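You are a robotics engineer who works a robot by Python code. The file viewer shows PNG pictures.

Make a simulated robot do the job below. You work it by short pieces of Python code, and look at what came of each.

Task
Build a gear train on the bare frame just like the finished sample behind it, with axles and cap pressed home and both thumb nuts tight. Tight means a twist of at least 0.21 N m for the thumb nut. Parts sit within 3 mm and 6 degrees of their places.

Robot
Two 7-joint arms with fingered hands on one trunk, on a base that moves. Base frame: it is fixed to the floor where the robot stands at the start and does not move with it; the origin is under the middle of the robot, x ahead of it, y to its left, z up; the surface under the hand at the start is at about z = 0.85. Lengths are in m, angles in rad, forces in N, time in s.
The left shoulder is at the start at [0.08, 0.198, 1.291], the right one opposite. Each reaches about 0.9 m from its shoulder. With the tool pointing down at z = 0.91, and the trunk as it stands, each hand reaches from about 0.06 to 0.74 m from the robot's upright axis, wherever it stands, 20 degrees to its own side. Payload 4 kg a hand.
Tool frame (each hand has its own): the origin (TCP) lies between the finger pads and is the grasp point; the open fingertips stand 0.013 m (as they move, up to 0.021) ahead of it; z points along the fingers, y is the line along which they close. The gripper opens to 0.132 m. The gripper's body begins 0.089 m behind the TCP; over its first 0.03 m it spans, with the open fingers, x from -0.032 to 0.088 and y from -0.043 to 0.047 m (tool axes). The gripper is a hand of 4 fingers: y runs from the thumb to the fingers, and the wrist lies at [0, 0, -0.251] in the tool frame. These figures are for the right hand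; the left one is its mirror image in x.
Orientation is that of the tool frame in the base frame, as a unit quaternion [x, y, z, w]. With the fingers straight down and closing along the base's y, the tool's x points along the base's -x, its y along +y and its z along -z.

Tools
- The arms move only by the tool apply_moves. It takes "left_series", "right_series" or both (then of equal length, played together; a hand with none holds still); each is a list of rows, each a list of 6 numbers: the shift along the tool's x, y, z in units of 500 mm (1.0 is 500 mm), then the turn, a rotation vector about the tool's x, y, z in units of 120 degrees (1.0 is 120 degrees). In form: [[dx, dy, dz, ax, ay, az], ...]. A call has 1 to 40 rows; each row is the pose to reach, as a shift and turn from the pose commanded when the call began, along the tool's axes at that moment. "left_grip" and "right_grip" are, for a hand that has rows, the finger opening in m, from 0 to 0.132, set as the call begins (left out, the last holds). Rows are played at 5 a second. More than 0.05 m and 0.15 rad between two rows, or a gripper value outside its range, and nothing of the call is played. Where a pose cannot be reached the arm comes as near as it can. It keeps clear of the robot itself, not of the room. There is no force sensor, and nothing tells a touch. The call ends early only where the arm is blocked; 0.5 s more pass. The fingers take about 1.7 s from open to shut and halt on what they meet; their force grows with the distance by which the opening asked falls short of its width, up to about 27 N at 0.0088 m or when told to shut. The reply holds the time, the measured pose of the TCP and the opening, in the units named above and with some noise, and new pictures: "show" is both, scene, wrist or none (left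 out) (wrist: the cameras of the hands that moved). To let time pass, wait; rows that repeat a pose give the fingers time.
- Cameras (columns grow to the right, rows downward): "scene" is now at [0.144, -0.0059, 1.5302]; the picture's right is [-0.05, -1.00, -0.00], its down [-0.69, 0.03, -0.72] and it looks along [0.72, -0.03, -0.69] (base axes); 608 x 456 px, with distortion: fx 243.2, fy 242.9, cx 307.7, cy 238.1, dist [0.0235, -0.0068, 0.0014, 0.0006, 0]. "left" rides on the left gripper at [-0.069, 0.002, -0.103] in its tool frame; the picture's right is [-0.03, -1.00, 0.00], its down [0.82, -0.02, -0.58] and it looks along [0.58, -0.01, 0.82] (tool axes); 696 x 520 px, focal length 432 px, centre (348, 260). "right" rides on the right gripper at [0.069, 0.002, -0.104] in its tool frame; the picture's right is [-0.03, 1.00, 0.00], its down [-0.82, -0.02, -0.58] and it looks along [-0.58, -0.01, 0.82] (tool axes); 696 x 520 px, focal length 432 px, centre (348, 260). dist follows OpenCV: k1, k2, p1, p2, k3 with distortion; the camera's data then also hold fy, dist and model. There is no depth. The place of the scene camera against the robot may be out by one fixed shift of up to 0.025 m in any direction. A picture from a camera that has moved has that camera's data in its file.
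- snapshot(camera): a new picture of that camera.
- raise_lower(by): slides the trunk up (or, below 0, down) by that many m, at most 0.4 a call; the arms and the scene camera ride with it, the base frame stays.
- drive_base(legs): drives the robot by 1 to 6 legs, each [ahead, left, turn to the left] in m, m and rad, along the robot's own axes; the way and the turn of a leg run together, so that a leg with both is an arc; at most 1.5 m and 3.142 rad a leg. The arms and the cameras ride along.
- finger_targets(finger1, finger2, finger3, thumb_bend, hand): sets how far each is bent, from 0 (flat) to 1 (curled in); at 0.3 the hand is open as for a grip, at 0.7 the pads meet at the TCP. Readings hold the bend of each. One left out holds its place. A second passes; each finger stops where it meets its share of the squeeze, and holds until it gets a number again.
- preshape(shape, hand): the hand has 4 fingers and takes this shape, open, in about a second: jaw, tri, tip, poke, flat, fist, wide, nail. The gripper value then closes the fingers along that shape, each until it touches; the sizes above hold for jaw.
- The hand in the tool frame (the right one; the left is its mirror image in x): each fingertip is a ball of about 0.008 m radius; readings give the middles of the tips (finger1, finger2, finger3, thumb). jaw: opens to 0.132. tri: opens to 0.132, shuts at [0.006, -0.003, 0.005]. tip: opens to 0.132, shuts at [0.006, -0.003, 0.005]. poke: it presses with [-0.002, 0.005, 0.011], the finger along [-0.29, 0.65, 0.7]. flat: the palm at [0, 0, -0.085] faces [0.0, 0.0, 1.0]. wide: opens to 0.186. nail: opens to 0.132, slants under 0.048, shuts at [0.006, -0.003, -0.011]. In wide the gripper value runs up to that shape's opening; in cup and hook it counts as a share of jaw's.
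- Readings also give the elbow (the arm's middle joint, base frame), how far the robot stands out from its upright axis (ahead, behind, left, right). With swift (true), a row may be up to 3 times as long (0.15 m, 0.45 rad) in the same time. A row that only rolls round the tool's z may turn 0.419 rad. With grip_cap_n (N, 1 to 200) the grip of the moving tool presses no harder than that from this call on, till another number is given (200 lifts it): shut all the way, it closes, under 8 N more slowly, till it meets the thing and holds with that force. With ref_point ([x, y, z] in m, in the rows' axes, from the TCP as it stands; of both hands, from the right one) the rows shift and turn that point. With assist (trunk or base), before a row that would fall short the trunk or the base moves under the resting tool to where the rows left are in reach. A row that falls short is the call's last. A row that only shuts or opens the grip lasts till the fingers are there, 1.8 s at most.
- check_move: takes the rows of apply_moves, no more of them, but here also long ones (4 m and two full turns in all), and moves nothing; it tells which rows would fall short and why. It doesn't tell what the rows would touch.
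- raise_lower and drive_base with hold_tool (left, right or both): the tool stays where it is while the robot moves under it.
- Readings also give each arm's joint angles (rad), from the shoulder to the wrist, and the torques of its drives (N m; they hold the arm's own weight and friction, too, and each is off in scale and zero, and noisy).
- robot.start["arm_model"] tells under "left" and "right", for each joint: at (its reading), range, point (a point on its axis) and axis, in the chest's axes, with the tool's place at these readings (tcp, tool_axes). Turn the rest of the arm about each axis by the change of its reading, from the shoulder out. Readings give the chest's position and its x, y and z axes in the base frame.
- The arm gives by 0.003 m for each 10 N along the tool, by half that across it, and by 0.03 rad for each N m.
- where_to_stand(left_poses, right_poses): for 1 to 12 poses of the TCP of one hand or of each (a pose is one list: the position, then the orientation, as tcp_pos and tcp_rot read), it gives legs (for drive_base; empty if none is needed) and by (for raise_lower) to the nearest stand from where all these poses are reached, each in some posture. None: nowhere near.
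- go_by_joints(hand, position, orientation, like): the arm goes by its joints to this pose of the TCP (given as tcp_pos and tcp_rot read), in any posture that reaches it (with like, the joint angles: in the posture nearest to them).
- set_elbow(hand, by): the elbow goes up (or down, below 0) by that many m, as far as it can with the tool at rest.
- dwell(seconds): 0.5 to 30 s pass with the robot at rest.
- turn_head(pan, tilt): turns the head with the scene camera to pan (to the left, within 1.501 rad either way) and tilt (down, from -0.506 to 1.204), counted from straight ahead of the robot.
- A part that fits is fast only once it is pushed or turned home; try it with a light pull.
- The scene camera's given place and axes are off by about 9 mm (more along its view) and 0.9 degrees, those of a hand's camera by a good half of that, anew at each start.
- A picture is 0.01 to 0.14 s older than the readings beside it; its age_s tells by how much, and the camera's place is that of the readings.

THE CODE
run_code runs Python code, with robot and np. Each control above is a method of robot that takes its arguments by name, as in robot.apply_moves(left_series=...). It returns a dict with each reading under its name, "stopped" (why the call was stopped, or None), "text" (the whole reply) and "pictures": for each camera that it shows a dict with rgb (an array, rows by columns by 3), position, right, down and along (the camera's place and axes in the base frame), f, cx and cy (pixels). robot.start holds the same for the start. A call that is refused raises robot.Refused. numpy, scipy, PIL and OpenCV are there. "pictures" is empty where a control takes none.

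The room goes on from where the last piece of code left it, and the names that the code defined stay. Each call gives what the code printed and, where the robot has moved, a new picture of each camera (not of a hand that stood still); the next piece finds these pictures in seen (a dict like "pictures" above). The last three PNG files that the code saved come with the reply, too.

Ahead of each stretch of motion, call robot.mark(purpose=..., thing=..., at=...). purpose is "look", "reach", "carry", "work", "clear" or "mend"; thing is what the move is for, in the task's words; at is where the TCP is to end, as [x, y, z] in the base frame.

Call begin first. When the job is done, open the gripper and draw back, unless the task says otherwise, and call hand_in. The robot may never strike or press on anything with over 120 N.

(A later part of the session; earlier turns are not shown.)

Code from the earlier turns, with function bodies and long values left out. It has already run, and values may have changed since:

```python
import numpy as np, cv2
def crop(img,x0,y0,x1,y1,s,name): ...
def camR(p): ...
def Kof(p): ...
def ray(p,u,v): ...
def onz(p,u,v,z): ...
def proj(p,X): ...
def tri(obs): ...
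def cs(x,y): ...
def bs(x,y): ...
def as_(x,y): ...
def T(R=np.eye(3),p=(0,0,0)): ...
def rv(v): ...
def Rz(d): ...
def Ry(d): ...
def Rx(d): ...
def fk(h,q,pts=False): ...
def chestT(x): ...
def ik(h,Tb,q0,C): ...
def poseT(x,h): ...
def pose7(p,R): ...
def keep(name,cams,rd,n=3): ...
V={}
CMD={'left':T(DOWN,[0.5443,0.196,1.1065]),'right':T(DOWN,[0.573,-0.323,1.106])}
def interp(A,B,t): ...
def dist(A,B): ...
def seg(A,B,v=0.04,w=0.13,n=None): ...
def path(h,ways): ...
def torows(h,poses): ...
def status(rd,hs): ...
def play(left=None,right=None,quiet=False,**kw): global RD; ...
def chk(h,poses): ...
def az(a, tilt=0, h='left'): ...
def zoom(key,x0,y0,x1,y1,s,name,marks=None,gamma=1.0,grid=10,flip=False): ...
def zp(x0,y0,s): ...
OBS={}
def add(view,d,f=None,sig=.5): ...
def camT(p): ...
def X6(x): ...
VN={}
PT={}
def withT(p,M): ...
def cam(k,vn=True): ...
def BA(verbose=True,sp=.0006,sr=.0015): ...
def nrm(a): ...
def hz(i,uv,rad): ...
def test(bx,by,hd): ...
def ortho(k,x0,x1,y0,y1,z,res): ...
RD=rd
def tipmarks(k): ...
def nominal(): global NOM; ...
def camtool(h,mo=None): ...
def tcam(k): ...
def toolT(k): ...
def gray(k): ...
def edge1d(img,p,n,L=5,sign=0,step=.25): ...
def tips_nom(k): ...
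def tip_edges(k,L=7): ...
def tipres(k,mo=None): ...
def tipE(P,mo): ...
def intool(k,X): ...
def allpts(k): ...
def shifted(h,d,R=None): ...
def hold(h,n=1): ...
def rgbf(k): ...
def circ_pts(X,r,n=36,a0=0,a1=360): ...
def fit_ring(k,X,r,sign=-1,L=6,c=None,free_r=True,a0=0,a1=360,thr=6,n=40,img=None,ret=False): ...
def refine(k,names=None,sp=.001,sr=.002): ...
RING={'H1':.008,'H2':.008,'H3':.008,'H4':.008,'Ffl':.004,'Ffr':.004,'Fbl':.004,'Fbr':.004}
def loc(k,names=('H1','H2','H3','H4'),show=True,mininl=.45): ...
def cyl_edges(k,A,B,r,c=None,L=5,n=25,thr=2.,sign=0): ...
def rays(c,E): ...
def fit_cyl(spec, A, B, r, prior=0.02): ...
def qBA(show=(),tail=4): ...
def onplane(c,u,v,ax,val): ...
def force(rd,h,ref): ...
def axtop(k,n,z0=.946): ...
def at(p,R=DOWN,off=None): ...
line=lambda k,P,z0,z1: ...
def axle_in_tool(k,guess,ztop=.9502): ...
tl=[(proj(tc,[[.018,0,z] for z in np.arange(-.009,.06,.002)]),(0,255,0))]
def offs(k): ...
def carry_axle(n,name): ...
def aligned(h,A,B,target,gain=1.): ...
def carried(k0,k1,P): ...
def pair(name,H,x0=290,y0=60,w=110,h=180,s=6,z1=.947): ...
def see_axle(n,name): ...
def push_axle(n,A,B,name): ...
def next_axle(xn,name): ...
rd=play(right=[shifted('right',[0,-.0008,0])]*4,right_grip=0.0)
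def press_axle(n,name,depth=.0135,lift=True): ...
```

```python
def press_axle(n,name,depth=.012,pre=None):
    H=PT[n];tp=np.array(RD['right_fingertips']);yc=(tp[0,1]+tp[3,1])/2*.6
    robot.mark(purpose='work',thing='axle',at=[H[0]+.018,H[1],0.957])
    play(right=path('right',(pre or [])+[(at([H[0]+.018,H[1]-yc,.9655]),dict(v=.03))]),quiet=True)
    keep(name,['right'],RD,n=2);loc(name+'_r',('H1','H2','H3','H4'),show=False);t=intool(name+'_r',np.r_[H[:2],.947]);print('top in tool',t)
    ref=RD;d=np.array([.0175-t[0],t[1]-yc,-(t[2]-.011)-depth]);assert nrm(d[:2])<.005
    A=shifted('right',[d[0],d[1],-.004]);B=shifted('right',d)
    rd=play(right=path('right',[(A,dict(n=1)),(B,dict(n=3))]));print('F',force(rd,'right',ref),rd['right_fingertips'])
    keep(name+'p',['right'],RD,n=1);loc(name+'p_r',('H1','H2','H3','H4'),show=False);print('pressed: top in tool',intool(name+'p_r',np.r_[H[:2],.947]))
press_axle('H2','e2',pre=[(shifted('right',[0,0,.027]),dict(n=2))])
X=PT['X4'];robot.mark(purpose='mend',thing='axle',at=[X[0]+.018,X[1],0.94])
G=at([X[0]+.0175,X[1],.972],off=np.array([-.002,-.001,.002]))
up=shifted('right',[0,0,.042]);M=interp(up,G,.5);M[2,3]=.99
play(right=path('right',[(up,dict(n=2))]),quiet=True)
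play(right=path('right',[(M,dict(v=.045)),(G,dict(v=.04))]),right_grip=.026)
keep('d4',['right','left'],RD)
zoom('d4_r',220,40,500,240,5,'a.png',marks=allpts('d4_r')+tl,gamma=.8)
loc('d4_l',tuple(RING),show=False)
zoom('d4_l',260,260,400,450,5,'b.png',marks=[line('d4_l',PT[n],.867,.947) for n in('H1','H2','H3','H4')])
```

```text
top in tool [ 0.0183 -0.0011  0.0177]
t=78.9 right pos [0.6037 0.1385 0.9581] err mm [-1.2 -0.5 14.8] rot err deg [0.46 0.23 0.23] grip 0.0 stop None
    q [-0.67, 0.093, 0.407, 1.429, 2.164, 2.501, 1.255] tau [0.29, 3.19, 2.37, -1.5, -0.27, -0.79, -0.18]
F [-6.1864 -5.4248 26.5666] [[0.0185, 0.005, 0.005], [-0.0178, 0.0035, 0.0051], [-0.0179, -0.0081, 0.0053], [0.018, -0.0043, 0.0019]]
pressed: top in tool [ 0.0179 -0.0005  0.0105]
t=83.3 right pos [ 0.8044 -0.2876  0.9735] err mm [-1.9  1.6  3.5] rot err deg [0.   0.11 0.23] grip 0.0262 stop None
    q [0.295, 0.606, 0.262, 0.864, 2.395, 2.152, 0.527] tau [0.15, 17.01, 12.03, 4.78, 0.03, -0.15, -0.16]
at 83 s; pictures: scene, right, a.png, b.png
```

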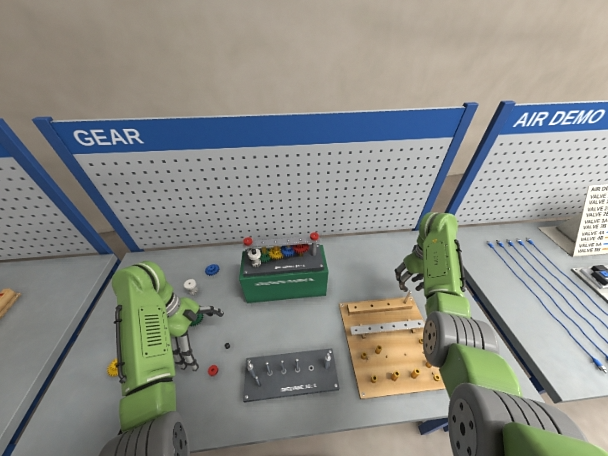

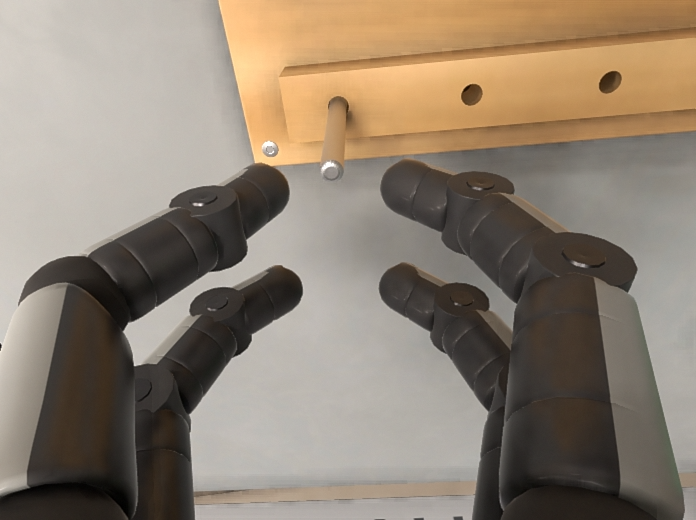

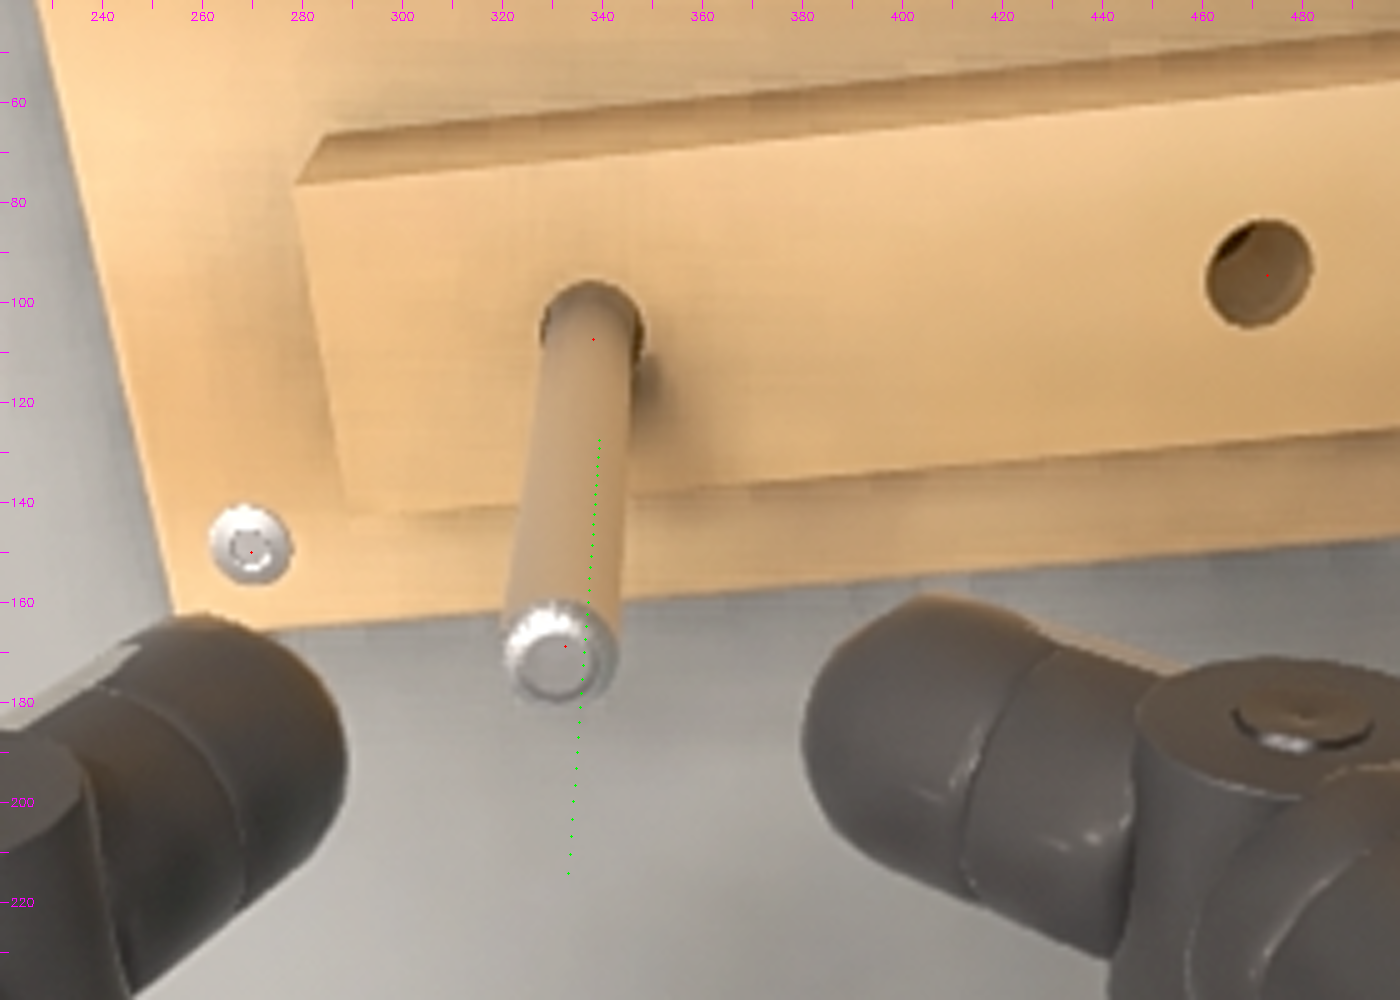

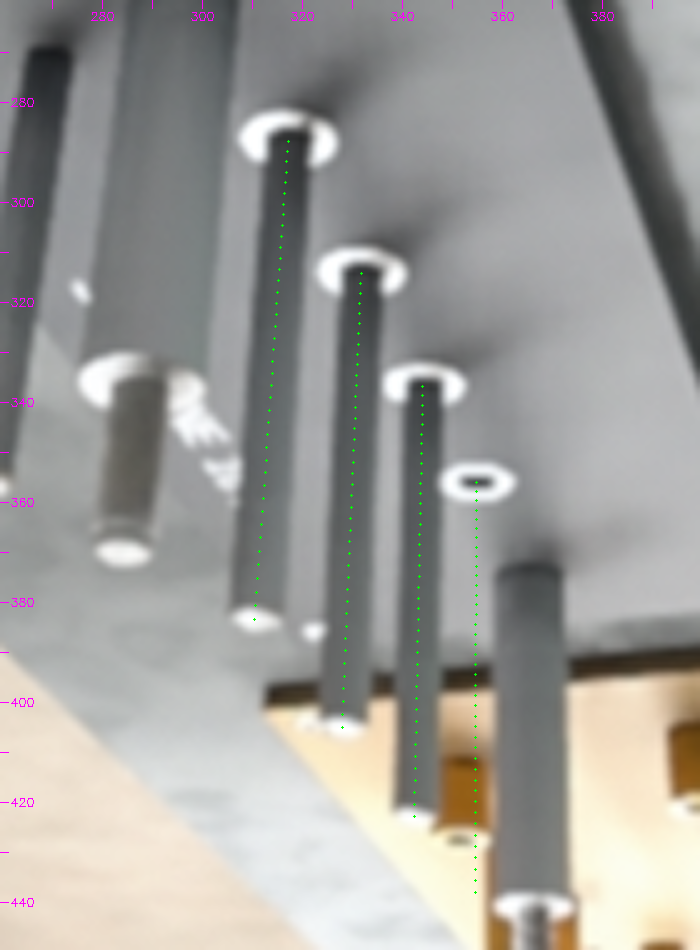

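```python
def locb(k,names,show=True):
    for it in range(2):
        got=[]
        for n in names:
            if n[0]=='K': o=fit_ring(k,PT[n],.0047,sign=1,L=6 if it==0 else 3,free_r=False)
            else: o=fit_ring(k,PT[n],.0044,sign=0,L=5 if it==0 else 2,free_r=False)
            OBS.pop((k,n),None)
            if o and o['inl']>.55: OBS[(k,n)]=(*o['uv'],.35 if n[0]=='K' else .6);got.append((n,round(o['inl'],2)))
        if got: e=refine(k)
    if show: print(k,got,np.round(np.abs(e).max(),2) if got else None,np.round(VN.get(k,0)*1000,1))
for k,ns in [('b1_r',['K1','Bbl']),('b2_r',['K1','Bbl']),('c1_r',['K1','K2','Bbr']),('c2_r',['K1','K2']),('d1_r',['K2','K3','Bbr']),('d2_r',['K2','K3']),('d4_r',['K2','K3','Bbr'])]:
    locb(k,ns)
add('b2_r',dict(K2=(476,141)),zp(240,100,5),sig=.7);add('c2_r',dict(K3=(393,114)),zp(240,100,4),sig=.7);add('d2_r',dict(K4=(389,96)),zp(240,100,4),sig=.7);add('d4_r',dict(K4=(592,331)),zp(220,40,5),sig=.7)
qBA(['K1','K2','K3','K4'])
for k,uv,kn in[('b2_r',(325.3,220.6),'K2'),('c2_r',(330.3,219.5),'K3'),('d2_r',(328.6,214),'K4'),('d4_r',(331.3,172.3),'K4')]:
    top=onz(cam(k),*uv,.9502);print(k,'top',intool(k,top),'hole',intool(k,PT[kn]),(top-PT[kn])*1000)
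```

```text
b1_r [('K1', np.float64(1.0)), ('Bbl', np.float64(0.98))] 0.32 [-0.2 -0.   0.3 -0.  -0.5 -0.1]
b2_r [('K1', np.float64(1.0)), ('Bbl', np.float64(0.95))] 0.19 [-0.1 -0.7 -0.   0.4 -0.3 -0.1]
c1_r [('K1', np.float64(1.0)), ('K2', np.float64(1.0))] 0.13 [ 0.4  0.2  0.5 -0.4  0.1 -0.3]
c2_r [('K1', np.float64(1.0)), ('K2', np.float64(1.0))] 0.08 [ 0.1  0.2 -0.1 -0.1  0.3 -0.3]
d1_r [('K2', np.float64(1.0)), ('K3', np.float64(1.0)), ('Bbr', np.float64(0.92))] 0.52 [ 1.8 -0.5 -0.2  0.4  1.1  1.7]
d2_r [('K2', np.float64(1.0)), ('K3', np.float64(1.0))] 0.52 [-0.8 -0.9 -0.7  0.8 -0.7  1.8]
d4_r [('K2', np.float64(1.0)), ('K3', np.float64(1.0)), ('Bbr', np.float64(0.92))] 0.5 [ 0.3  0.6 -1.2 -0.3  0.2  1.2]
left [-1.4 -0.9 -1.3 -7.1  1.  -6.6] +- [0.3 0.2 0.4 0.8 1.1 1. ]
right [  4.5  -2.   -5.7  -4.9 -11.   -0.9] +- [0.2 0.3 0.4 1.7 1.3 0.9]
scene [-10.8   7.4   7.  -11.7  -4.8   0.9] +- [4.6 4.6 1.8 5.8 5.4 2.7]
b2_r rms 0.65 worst K2 [-0.4  1.5] vn [-0.4 -0.3 -0.3  0.5 -0.  -1.1]
c2_r rms 0.38 worst K3 [-0.1  0.9] vn [-0.2  0.2 -0.  -0.2  0.  -0.4]
c5_l rms 0.33 worst Ffr [1.1 0.2] vn [-0.3  0.   0.  -0.2 -0.1 -0.4]
p1_l rms 0.31 worst PL [0.4 0.4] vn [ 1.   0.3  0.6 -0.5  0.6  1.7]
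K1 [ 0.7763 -0.1107  0.8808] [0.3 0.3 0.6]
K2 [ 0.78   -0.1705  0.8807] [0.3 0.3 0.6]
K3 [ 0.7837 -0.2304  0.8808] [0.4 0.3 0.6]
K4 [ 0.7873 -0.2902  0.8808] [0.4 0.4 0.6]

b2_r top [ 0.0174 -0.002  -0.0113] hole [ 0.0176 -0.002   0.0582] [ 0.522   0.1783 69.4559]
c2_r top [ 0.0172 -0.0007 -0.0104] hole [ 0.0173 -0.0007  0.059 ] [ 0.3989  0.0264 69.4402]
d2_r top [ 0.0186 -0.0011 -0.0099] hole [ 0.0192 -0.001   0.0595] [ 0.622   0.0081 69.4318]
d4_r top [ 0.0153 -0.0019  0.0233] hole [ 0.0165 -0.0016  0.0928] [ 1.3944 -0.3354 69.4318]
at 83 s; pictures: none, as the robot has not moved
```

```python
play(right=path('right',[(shifted('right',[.0017,-.0014,-.0335]),dict(n=3))]))
keep('d5',['right'],RD);k='d5_r';locb(k,['K2','K3'])
o,t=axle_in_tool(k,PT['X4']+[.0015,0,0]);print(o['inl'],'top',t,'hole',intool(k,PT['K4']))
zoom(k,240,100,440,300,4,'a.png',marks=allpts(k)+tl+[(o['E'],(0,0,255))],gamma=.8)
```

```text
t=84.4 right pos [ 0.8059 -0.2912  0.9384] err mm [-2.1 -0.6  1.9] rot err deg [0.   0.23 0.23] grip 0.0262 stop None
    q [0.297, 0.658, 0.164, 0.805, 2.485, 1.991, 0.614] tau [0.71, 16.46, 12.4, 5.3, -0.11, -0.05, -0.17]
d5_r [('K2', np.float64(1.0)), ('K3', np.float64(1.0))] 0.07 [-1.2  0.3  0.3 -0.2 -0.7 -0.1]
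0.925 top [ 0.0168 -0.0001 -0.0108] hole [0.0182 0.0001 0.0586]
at 84 s; pictures: scene, right, a.png
```

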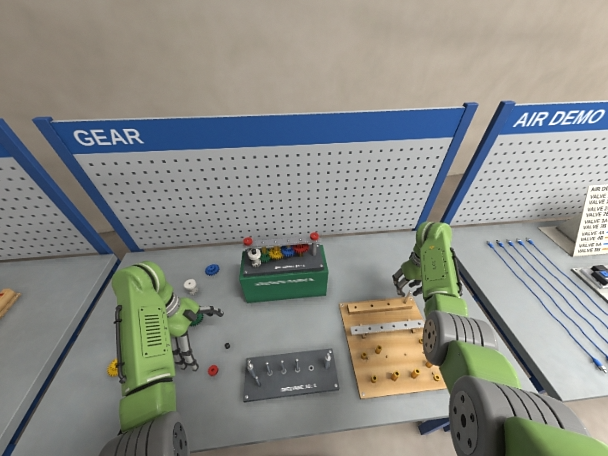

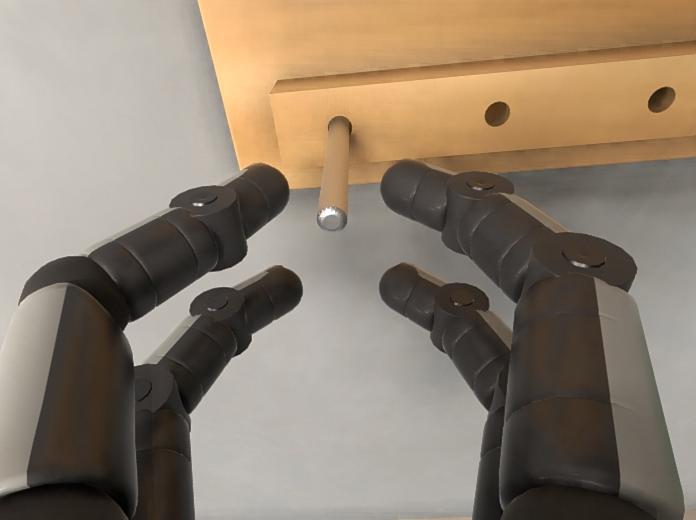

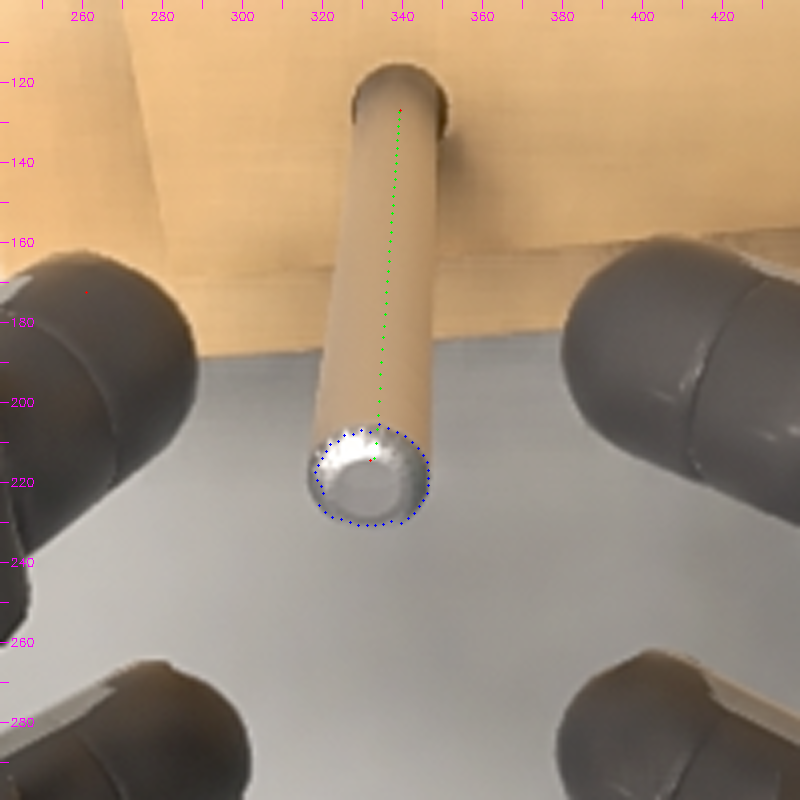

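```python
rd=play(right=hold('right',1),right_grip=0.0,grip_cap_n=7);print(rd['right_fingertips'])
keep('d6',['right'],RD);k='d6_r';locb(k,['K2','K3'])
o,t=axle_in_tool(k,PT['X4']+[.0015,0,0]);print(o['inl'],'top',t,'hole',intool(k,PT['K4']))
zoom(k,240,100,440,300,4,'a.png',marks=allpts(k)+tl+[(o['E'],(0,0,255))],gamma=.8)
```

```text
t=86.2 right pos [ 0.8059 -0.2912  0.9384] err mm [-2.1 -0.6  1.9] rot err deg [0.   0.11 0.23] grip 0.0001 stop None
    q [0.297, 0.656, 0.164, 0.806, 2.485, 1.991, 0.614] tau [0.26, 16.32, 12.16, 5.3, -0.13, -0.07, -0.17]
[[0.0183, 0.0099, 0.0071], [-0.0178, 0.005, 0.0054], [-0.0175, -0.0061, 0.0038], [0.0175, -0.0084, 0.0054]]
d6_r [('K2', np.float64(1.0)), ('K3', np.float64(1.0))] 0.07 [-1.2  0.3  0.3 -0.2 -0.7 -0.1]
0.975 top [ 0.0163  0.0011 -0.0109] hole [0.0182 0.0001 0.0585]
at 86 s; pictures: scene, right, a.png
```

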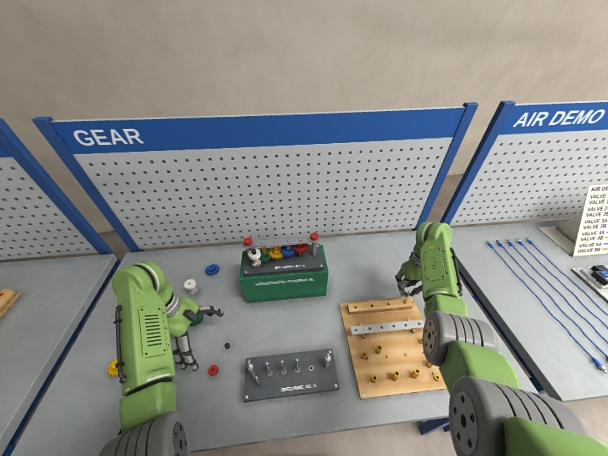

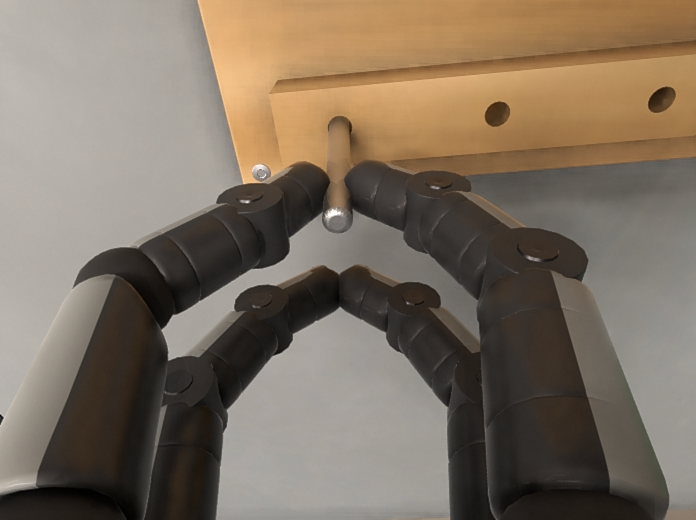

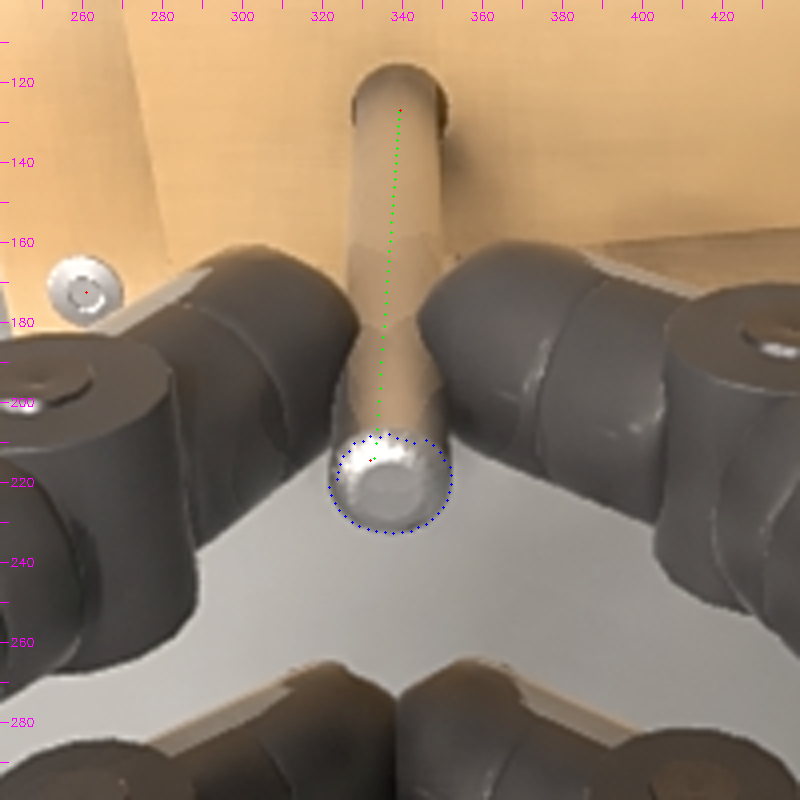

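```python
OFF=np.array([-.002,-.0003,.0035])
A,B=carry_axle('H4','d7')
```

```text
t=90.7 right pos [0.6073 0.0564 0.9616] err mm [-2.8 -0.5  1.1] rot err deg [0.   0.11 0.23] grip 0.0 stop None
    q [-0.501, -0.094, 0.522, 1.552, 2.072, 2.609, 0.998] tau [0.45, 8.71, 10.42, 5.07, -0.06, -0.07, -0.21]
[[0.0183, 0.0099, 0.0071], [-0.0178, 0.005, 0.0054], [-0.0175, -0.0061, 0.0038], [0.0175, -0.0084, 0.0054]]
tool [0.6073 0.0565 0.9621] off [-0.0028 -0.0005  0.0014]
bottom err mm [-0.5132 -0.3008 15.6878] lean [0.54 0.59] top in tool [ 0.0163  0.0008 -0.0096]
at 91 s; pictures: scene, right, a.png
```

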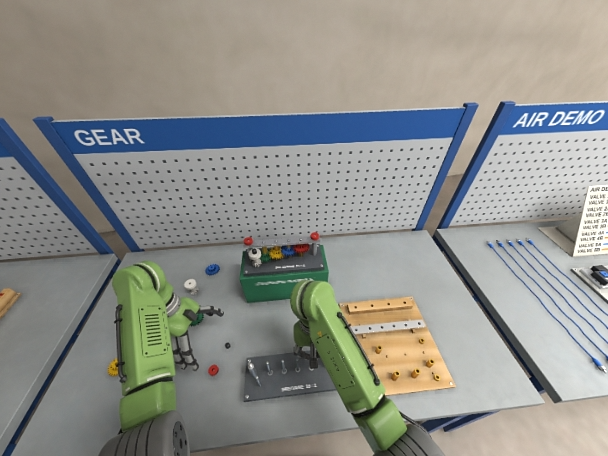

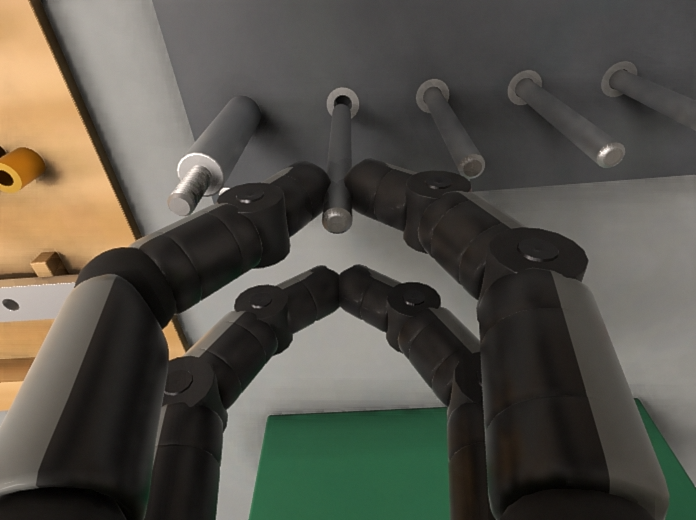

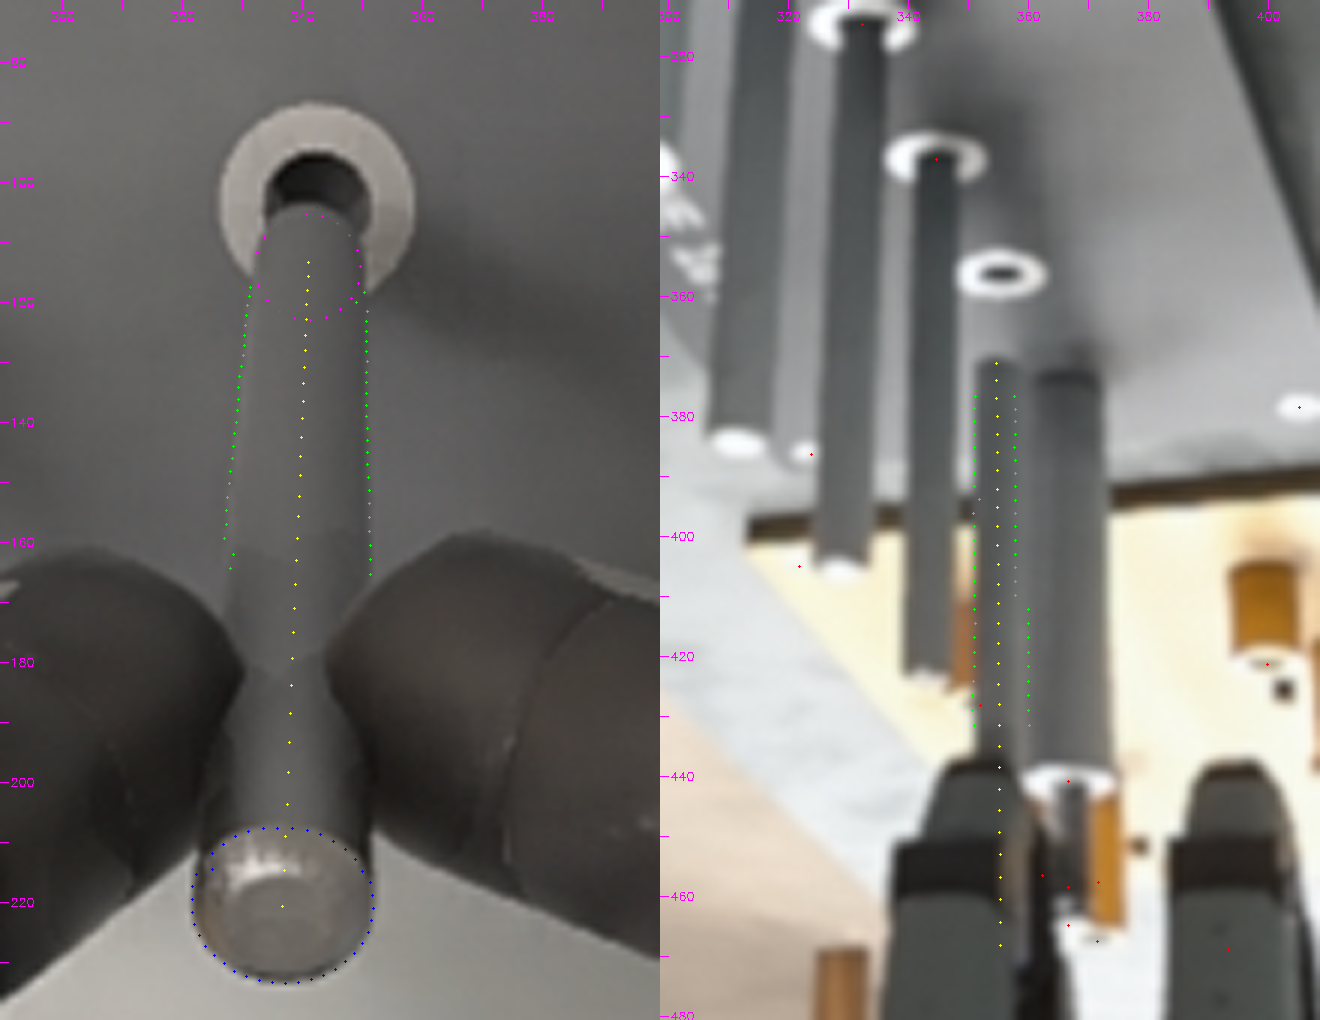

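```python
H=PT['H4']
rd=play(right=path('right',[(aligned('right',A,B,H+[0,0,.002],gain=.5),dict(n=2))]))
A,B=see_axle('H4','d8')
if nrm((A-H)[:2])<.0013: F=push_axle('H4',A,B,'d9')
```

```text
t=91.6 right pos [0.6088 0.0565 0.9507] err mm [-1.4 -0.3  3.8] rot err deg [ 0.28 -0.07  0.12] grip 0.0 stop None
    q [-0.497, -0.079, 0.457, 1.571, 2.142, 2.525, 1.063] tau [0.07, 8.91, 10.06, 4.66, 0.04, -0.1, -0.2]
tool [0.6081 0.0557 0.9493] off [-0.0018 -0.0008  0.0029]
bottom err mm [ 0.6469 -0.3812  3.0702] lean [0.21 0.1 ] top in tool [ 0.0165  0.0009 -0.0099]
t=92.9 right pos [0.6079 0.056  0.9343] err mm [-1.8 -1.1  1.5] rot err deg [ 0.28 -0.07  0.12] grip 0.0 stop None
    q [-0.499, -0.063, 0.407, 1.573, 2.197, 2.452, 1.121] tau [0.29, 8.52, 10.11, 4.84, 0.04, -0.15, -0.17]
dz -0.014155219930728213 F [ 1.2231  1.3061 -1.4206] [[0.0183, 0.0099, 0.0071], [-0.0178, 0.005, 0.0054], [-0.0175, -0.0061, 0.0038], [0.0175, -0.0084, 0.0054]]
tool [0.6072 0.0567 0.9352] [-0.0022 -0.0007  0.0021]
at 93 s; pictures: scene, right, a.png
```

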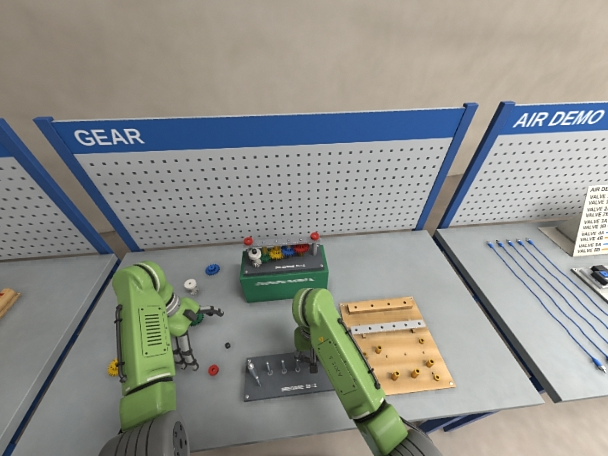

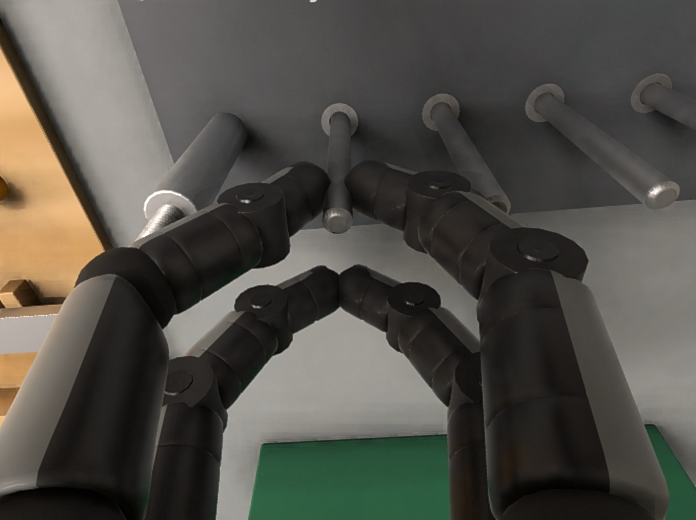

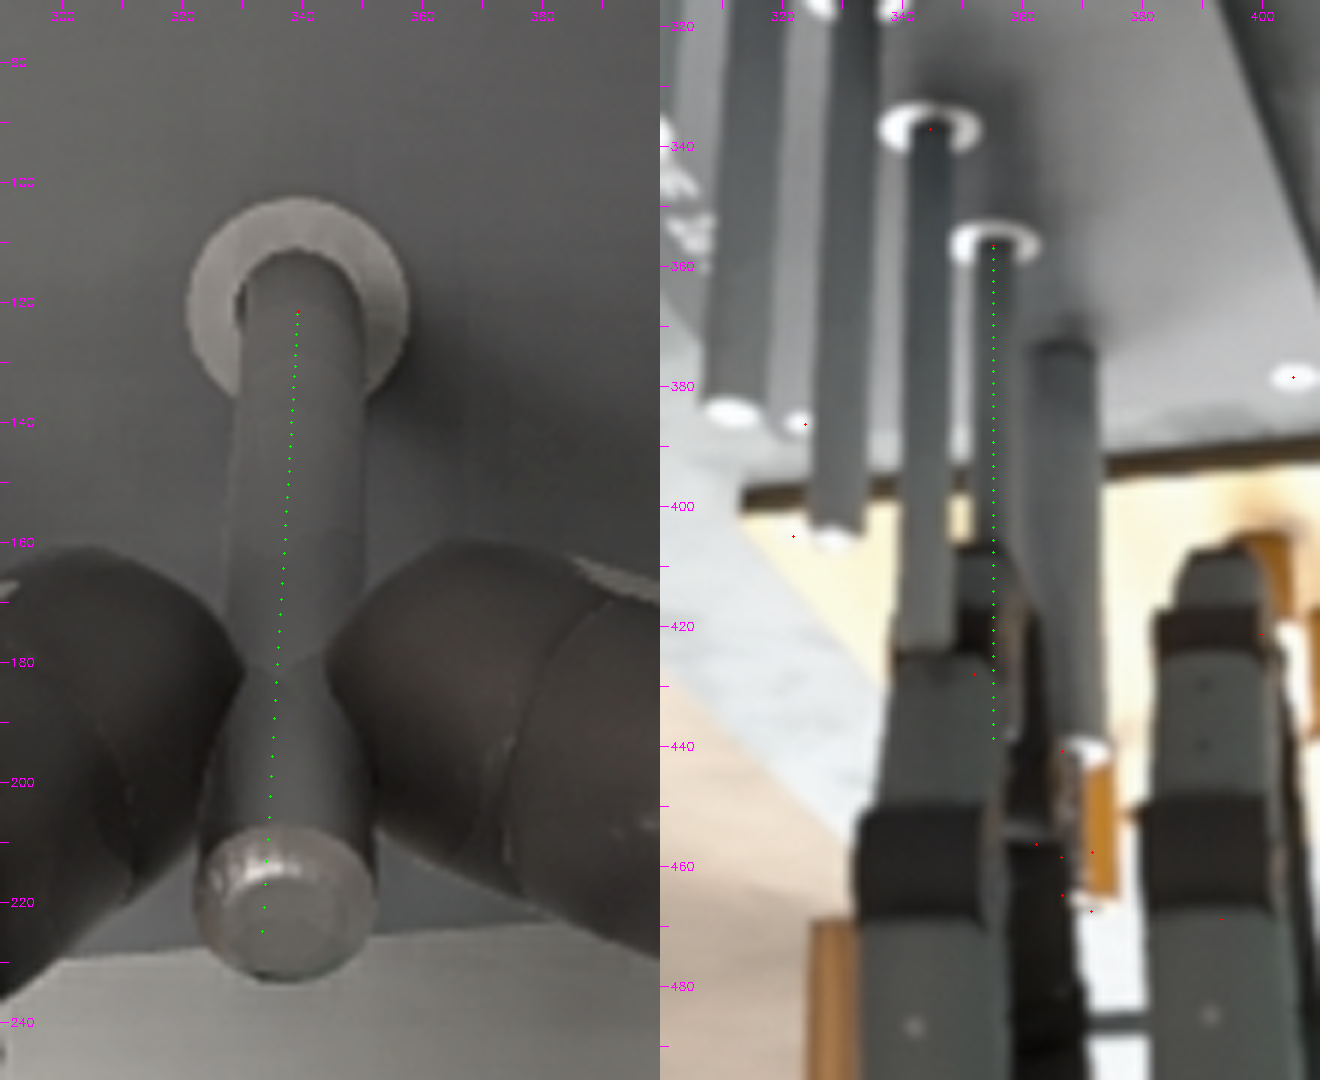

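```python
robot.mark(purpose='work',thing='axle',at=[H[0]+.018,H[1],0.957])
OFF=np.array([-.002,-.0006,.0025])
up=at([H[0]+.018,H[1],.9655])
play(right=hold('right')+path('right',[(up,dict(n=3))]),right_grip=.0115,grip_cap_n=200,quiet=True)
rd=play(right=hold('right',1),right_grip=0.0);print(rd['right_fingertips'])
tp=np.array(RD['right_fingertips']);yc=(tp[0,1]+tp[3,1])/2*.6
keep('e4',['right'],RD,n=2);loc('e4_r',('H1','H2','H3','H4'),show=False);t=intool('e4_r',np.r_[H[:2],.947]);print('top in tool',t)
ref=RD;d=np.array([.0175-t[0],t[1]-yc,-(t[2]-.011)-.012]);assert nrm(d[:2])<.005
rd=play(right=path('right',[(shifted('right',[d[0],d[1],-.004]),dict(n=1)),(shifted('right',d),dict(n=3))]));print('F',force(rd,'right',ref),rd['right_fingertips'])
keep('e4p',['right'],RD,n=1);loc('e4p_r',('H1','H2','H3','H4'),show=False);print('pressed: top in tool',intool('e4p_r',np.r_[H[:2],.947]))
SL=['Sa','Sb','Sc','Sd','Se','Sf','Sg','Sh']
for n in SL:
    o=fit_ring('p1_r',PT[n],.0085,sign=0,L=4,thr=3);o2=fit_ring('p1_r',PT[n],.0042,sign=0,L=3,thr=3)
    print(n,PT[n],o and round(o['r']*1000,2),o2 and round(o2['r']*1000,2))
f=zp(290,0,3);PEG=[onz(cam('p1_r'),*f(*uv),.865) for uv in[(248,171),(262,405),(480,385),(704,365),(932,344)]];print(np.array(PEG))
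print('bridge corners',[onz(cam('p1_r'),*f(*uv),.8785) for uv in[(162,671),(170,741)]],'support',[onz(cam('p1_r'),*f(*uv),.8705) for uv in[(273,616),(306,615),(308,742)]])
```

```text
t=95.9 right pos [0.6075 0.0566 0.9653] err mm [-3.1 -0.6  2.3] rot err deg [0.   0.23 0.34] grip 0.0 stop None
    q [-0.497, -0.093, 0.531, 1.546, 2.056, 2.628, 0.979] tau [0.74, 8.63, 10.22, 4.76, -0.05, -0.08, -0.19]
[[0.0188, 0.0062, 0.0042], [-0.0177, 0.0062, 0.0047], [-0.0179, -0.005, 0.0056], [0.0175, -0.0057, 0.0051]]
top in tool [0.0171 0.0006 0.0184]
t=97.2 right pos [0.6101 0.0572 0.9581] err mm [-0.9 -0.5 14.5] rot err deg [0.34 0.34 0.11] grip 0.0 stop None
    q [-0.494, -0.061, 0.48, 1.543, 2.103, 2.578, 1.018] tau [-0.43, 0.66, 0.85, -3.06, 0.52, -0.16, -0.08]
F [-5.1197 -6.2671 29.8094] [[0.0188, 0.0062, 0.0042], [-0.0177, 0.0053, 0.0053], [-0.0187, -0.0044, 0.005], [0.0173, -0.0028, 0.0043]]
pressed: top in tool [ 0.0185 -0.0004  0.0106]
Sa [ 0.5504 -0.3083  0.8677] 7.92 4.16
Sb [ 0.5865 -0.3     0.8882] 8.0 4.11
Sc [ 0.6572 -0.3059  0.8682] 7.97 4.09
Sd [ 0.5596 -0.2442  0.8985] 7.93 4.17
Se [ 0.5559 -0.1842  0.8981] 7.9 4.16
Sf [ 0.5527 -0.1234  0.8783] 7.89 4.2
Sg [ 0.6317 -0.1563  0.8883] 7.87 4.2
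Sh [ 0.6179 -0.1082  0.8782] 7.86 4.23
[[ 0.5632 -0.3038  0.865 ]
 [ 0.6222 -0.3     0.865 ]
 [ 0.6183 -0.2411  0.865 ]
 [ 0.6146 -0.1819  0.865 ]
 [ 0.6108 -0.1229  0.865 ]]
bridge corners [array([ 0.6975, -0.3299,  0.8785]), array([ 0.7227, -0.3284,  0.8785])] support [array([ 0.6842, -0.2965,  0.8705]), array([ 0.6841, -0.2867,  0.8705]), array([ 0.7295, -0.2849,  0.8705])]
at 97 s; pictures: scene, right
```

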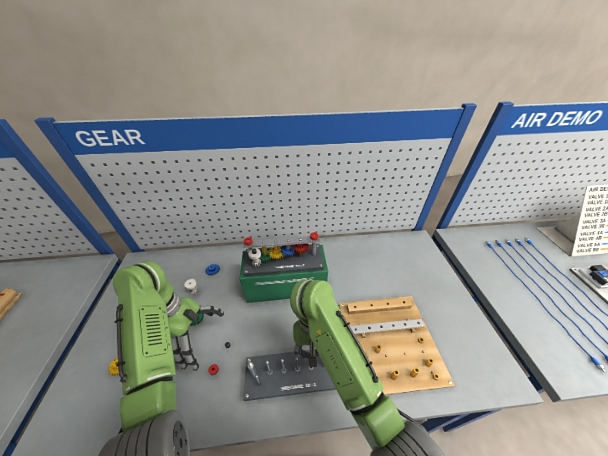

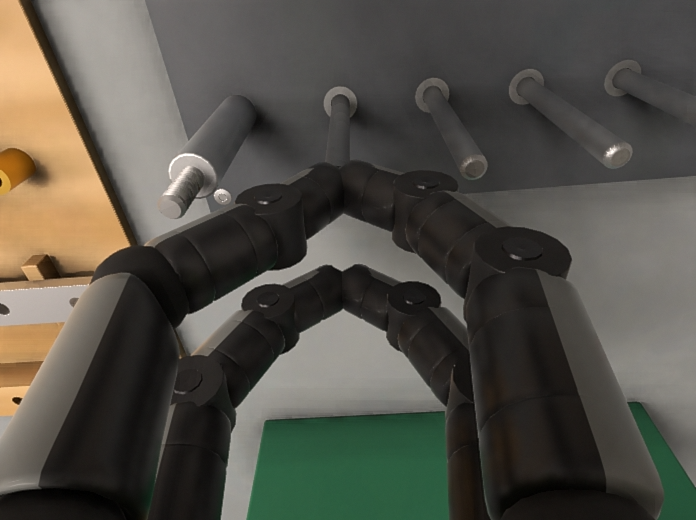

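```python
def finger_balls(sx,sy,ty):
    pts=[(ty,.005,.0078),(ty+.0155,-.014,.0095),(.033+.75*ty,-.044,.011),(.035+.1*ty,-.09,.012)];out=[]
    for (y0,z0,r0),(y1,z1,r1) in zip(pts[:-1],pts[1:]):
        for t in np.linspace(0,1,10): out.append((sx*.018,sy*(y0+(y1-y0)*t),z0+(z1-z0)*t,min(r0+(r1-r0)*t,.0098)))
    return out
def hand_balls(h,w_near,w_far=None):
    s=1 if h=='right' else -1;out=[]
    for sx,w in((s,w_near),(-s,w_near if w_far is None else w_far)):
        for sy in(1,-1): out+=finger_balls(sx,sy,w/2+.0075)
    return np.array(out)
def clearance(M,B,obs):
    P=B[:,:3]@M[:3,:3].T+M[:3,3];best=(1,None)
    for n,(x,y,r,zt) in obs.items():
        dh=np.hypot(P[:,0]-x,P[:,1]-y)-r;dz=P[:,2]-zt
        d=np.where(dz>0,np.hypot(np.maximum(dh,0),dz),dh)-B[:,3]
        if d.min()<best[0]: best=(round(float(d.min()*1000),1)/1000,n)
    return best
def pinch(h,P,zball,a,x=.0177):
    R=az(a,h=h);s=1 if h=='right' else -1
    return T(R,np.array([P[0],P[1],zball])-R@[s*x,0,.005])
BOARD={n:(PT[n][0],PT[n][1],.008,PT[n][2]) for n in SL}
for i,p in enumerate(PEG): BOARD[f'peg{i}']=(p[0],p[1],.0028,.866)
for i,t in enumerate(np.linspace(-.03,1.03,30)): p=PT['B0']+(PT['B5']-PT['B0'])*t;BOARD[f'br{i}']=(p[0],p[1],.0135,.8785)
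for i,(x_,y_) in enumerate([(.689,-.291),(.697,-.291),(.679,-.124),(.687,-.124)]): BOARD[f'sup{i}']=(x_,y_,.006,.871)
FRAME={'PL':(*PT['PL'][:2],.0075,.936),'PLst':(*PT['PL'][:2],.004,.958),'PR':(*PT['PR'][:2],.0075,.936),'PRst':(*PT['PR'][:2],.004,.958),'PIN':(*PT['PIN'][:2],.00375,.9375)}
for n in('H1','H2','H3','H4'): FRAME[n]=(*PT[n][:2],.00375,.947)
for n in SL:
    zb=max(PT[n][2]-.006,.8665);ob={k:v for k,v in BOARD.items() if k!=n};row=[]
    for a in range(-90,91,15):
        M=pinch('right',PT[n],zb,a);c=min(clearance(M,hand_balls('right',.03),ob),clearance(M,hand_balls('right',.014,0),ob));row.append(f'{a}:{c[0]*1000:.0f}{c[1] if c[0]<.005 else ""}')
    print(n,' '.join(row))
for n,zb in(('H1',.8755),('H2',.881),('H3',.891),('H4',.901)):
    ob={k:v for k,v in FRAME.items() if k!=n};row=[]
    for a in(-32,-28,-25,-22,-19,-16,23,26,29,32,35,39):
        M=pinch('right',PT[n],zb,a);c=min(clearance(M,hand_balls('right',.022),ob),clearance(M,hand_balls('right',.014,0),ob));row.append(f'{a}:{c[0]*1000:.1f}{c[1]}')
    print(n,' '.join(row))
```

```text
Sa -90:-9Sb -75:-16Sb -60:-7peg0 -45:-4peg0 -30:-9Sb -15:-14Sb 0:-15Sb 15:-10Sb 30:-16Sb 45:-13Sb 60:-7Sb 75:-2peg0 90:-9Sb
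Sb -90:8 -75:8 -60:9 -45:10 -30:9 -15:8 0:9 15:8 30:6 45:8 60:-4Sd 75:-5Sd 90:3Sd
Sc -90:-5br27 -75:-6br29 -60:-14br29 -45:-17br28 -30:-18br26 -15:-14br25 0:-9sup0 15:-12sup0 30:-16br28 45:-18br27 60:-16br25 75:-12br24 90:-6br23
Sd -90:6 -75:10 -60:11 -45:8 -30:5Sb -15:8 0:10 15:12 30:7 45:-1Se 60:-1Se 75:6 90:9
Se -90:9 -75:7 -60:2Sd -45:-2Sd -30:2Sd -15:12 0:10 15:11 30:16 45:13 60:10 75:12 90:14
Sf -90:10 -75:7 -60:1Se -45:-8Se -30:-7Se -15:6 0:2Se 15:4Se 30:7 45:6 60:4Sh 75:9 90:17
Sg -90:11 -75:13 -60:9 -45:6 -30:5br8 -15:6 0:7 15:8 30:5 45:5br7 60:-1Sh 75:-4Sh 90:-1Sh
Sh -90:-4Sg -75:0Sg -60:-4Sg -45:-8Sg -30:-17Sg -15:-5Sg 0:-0peg4 15:-4Sg 30:-1Sg 45:7 60:9 75:10 90:7
H1 -32:-1.7H2 -28:0.7H2 -25:2.6H2 -22:2.6PL -19:0.4PL -16:-1.8PL 23:-1.8PL 26:0.5PL 29:-1.3PL 32:-3.5PL 35:-5.6PL 39:-8.3PL
H2 -32:-1.7H3 -28:0.7H3 -25:2.6H3 -22:3.8H1 -19:1.9H1 -16:-0.1H1 23:-0.2H3 26:1.8H3 29:3.7H3 32:2.7H1 35:0.8H1 39:-1.6H1
H3 -32:-1.6H4 -28:0.7H4 -25:2.6H4 -22:3.8H2 -19:1.9H2 -16:-0.1H2 23:-0.2H4 26:1.8H4 29:3.7H4 32:2.7H2 35:0.8H2 39:-1.6H2
H4 -32:-8.5PR -28:-5.8PR -25:-3.7PR -22:-1.4PR -19:0.8PR -16:-1.3PR 23:-1.5PR 26:0.6PR 29:2.8PR 32:2.7H3 35:0.8H3 39:-1.6H3
at 97 s; pictures: none, as the robot has not moved
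```

```python
def off_(M,off=None):
    M=M.copy();M[:3,3]-=OFF if off is None else off;return M
def raised(M,dz):
    M=M.copy();M[2,3]+=dz;return M
def bez(A,B,c1,c2,v=.04,w=.13,nmin=3):
    # smooth path from A to B; c1, c2 are offsets of the control points
    p0,p3=A[:3,3],B[:3,3];p1,p2=p0+np.array(c1),p3+np.array(c2);t=np.linspace(0,1,200)[:,None]
    P=(1-t)**3*p0+3*(1-t)**2*t*p1+3*(1-t)*t**2*p2+t**3*p3;s=np.r_[0,np.cumsum(np.linalg.norm(np.diff(P,axis=0),axis=1))]
    n=max(nmin,int(np.ceil(max(s[-1]/v,dist(A,B)[1]/w))))+1
    u=np.linspace(0,1,n+1)[1:];f=np.r_[np.ones(n-1),.45] if n>3 else np.ones(n);f[0]=.6 if n>3 else 1;u=np.cumsum(f)/f.sum();out=[]
    for x in u:
        M=interp(A,B,x);M[:3,3]=[np.interp(x*s[-1],s,P[:,i]) for i in range(3)];out.append(M)
    return out
def pathclear(h,pp,B,obs,off=None):
    off=OFF if off is None else off;best=(1,None,None);A=CMD[h]
    for i,M in enumerate(pp):
        for t in(.33,.66,1):
            N=interp(A,M,t);N[:3,3]+=off;c=clearance(N,B,obs)
            if c[0]<best[0]: best=(c[0],c[1],i)
        A=M
    return best
def ring_top(k,P,ro=.008,ri=.00415,L=8):
    o=fit_ring(k,P,ri,sign=1,L=L,thr=3,free_r=False,img=V[k]['rgb'][...,:2].astype(float).mean(2))
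    o2=fit_ring(k,o['X'] if o and o['inl']>.5 else P,ro,sign=0,L=3 if o and o['inl']>.5 else L,thr=3,free_r=False)
    ok=[q for q in(o,o2) if q and q['inl']>.5]
    X=np.average([q['X'] for q in ok],0,[q['inl']**3 for q in ok])
    return X,[(q['E'],(0,0,255)) for q in ok],[round(q['inl'],2) for q in ok]
def hover_sleeve(n,a,name,pre):
    P=PT[n];zb=max(P[2]-.006,.8665);G=off_(pinch('right',P,zb,a));robot.mark(purpose='reach',thing='spacer sleeve',at=list(G[:3,3]))
    if pre: play(right=path('right',pre),quiet=True)
    Hh=raised(G,.026);d=Hh[:3,3]-CMD['right'][:3,3]
    pp=bez(CMD['right'],Hh,[d[0]*.6,d[1]*.6,.012],[0,0,max(.03,-d[2]*.8)])
    c=pathclear('right',pp,hand_balls('right',.03),{**FRAME,**{k:v for k,v in BOARD.items()}});print('path clearance',c);assert c[0]>.004
    r=robot.check_move(right_series=torows('right',pp))['text'];assert 'every row' in r,r
    play(right=pp,right_grip=.03)
    keep(name,['right','left'],RD);k=name+'_r';X,mk,inl=ring_top(k,P);t=intool(k,X);print(n,'at',X,inl,'in tool',t,'off',offs(k))
    zoom(k,200,40,480,260,4,'a.png',marks=allpts(k)+mk,gamma=.9);return k,X,t
def down_to(k,X,n,name,x=.0177):
    zb=max(PT[n][2]-.006,.8668);M=toolT(k);want=np.array([X[0],X[1],zb]);now=(M@[x,0,.005,1])[:3];d=want-now;print('move',d);assert nrm(d[:2])<.007
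    play(right=path('right',[(shifted('right',[d[0],d[1],d[2]*.4]),dict(n=1)),(shifted('right',d),dict(n=2))]))
    keep(name,['right'],RD);k=name+'_r';X2,mk,inl=ring_top(k,X);t=intool(k,X2);print(n,'at',X2,inl,'in tool',t,'tool',toolT(k)[:3,3])
    zoom(k,200,60,480,280,4,'b.png',marks=mk+tl,gamma=.9);return k,X2,t
OFF=np.array([-.002,-.0005,.0025])
k,X,t=hover_sleeve('Sf',30,'f1',[(shifted('right',[0,0,.043]),dict(n=2))])
```

```text
path clearance (0.0169, 'Sf', 6)
t=100.2 right pos [ 0.5686 -0.1138  0.9011] err mm [-1.5  0.2  0.3] rot err deg [ 0.24  0.42 -0.2 ] grip 0.0302 stop None
    q [-0.037, -0.408, 0.548, 1.674, 2.311, 2.292, 0.253] tau [-0.09, 3.9, 8.85, 5.42, -0.19, -0.15, -0.17]
Sf at [ 0.5523 -0.1248  0.8783] [np.float64(1.0), np.float64(0.98)] in tool [0.0175 0.0002 0.0243] off [-0.002  -0.0012  0.0011]
at 100 s; pictures: scene, right, a.png
```

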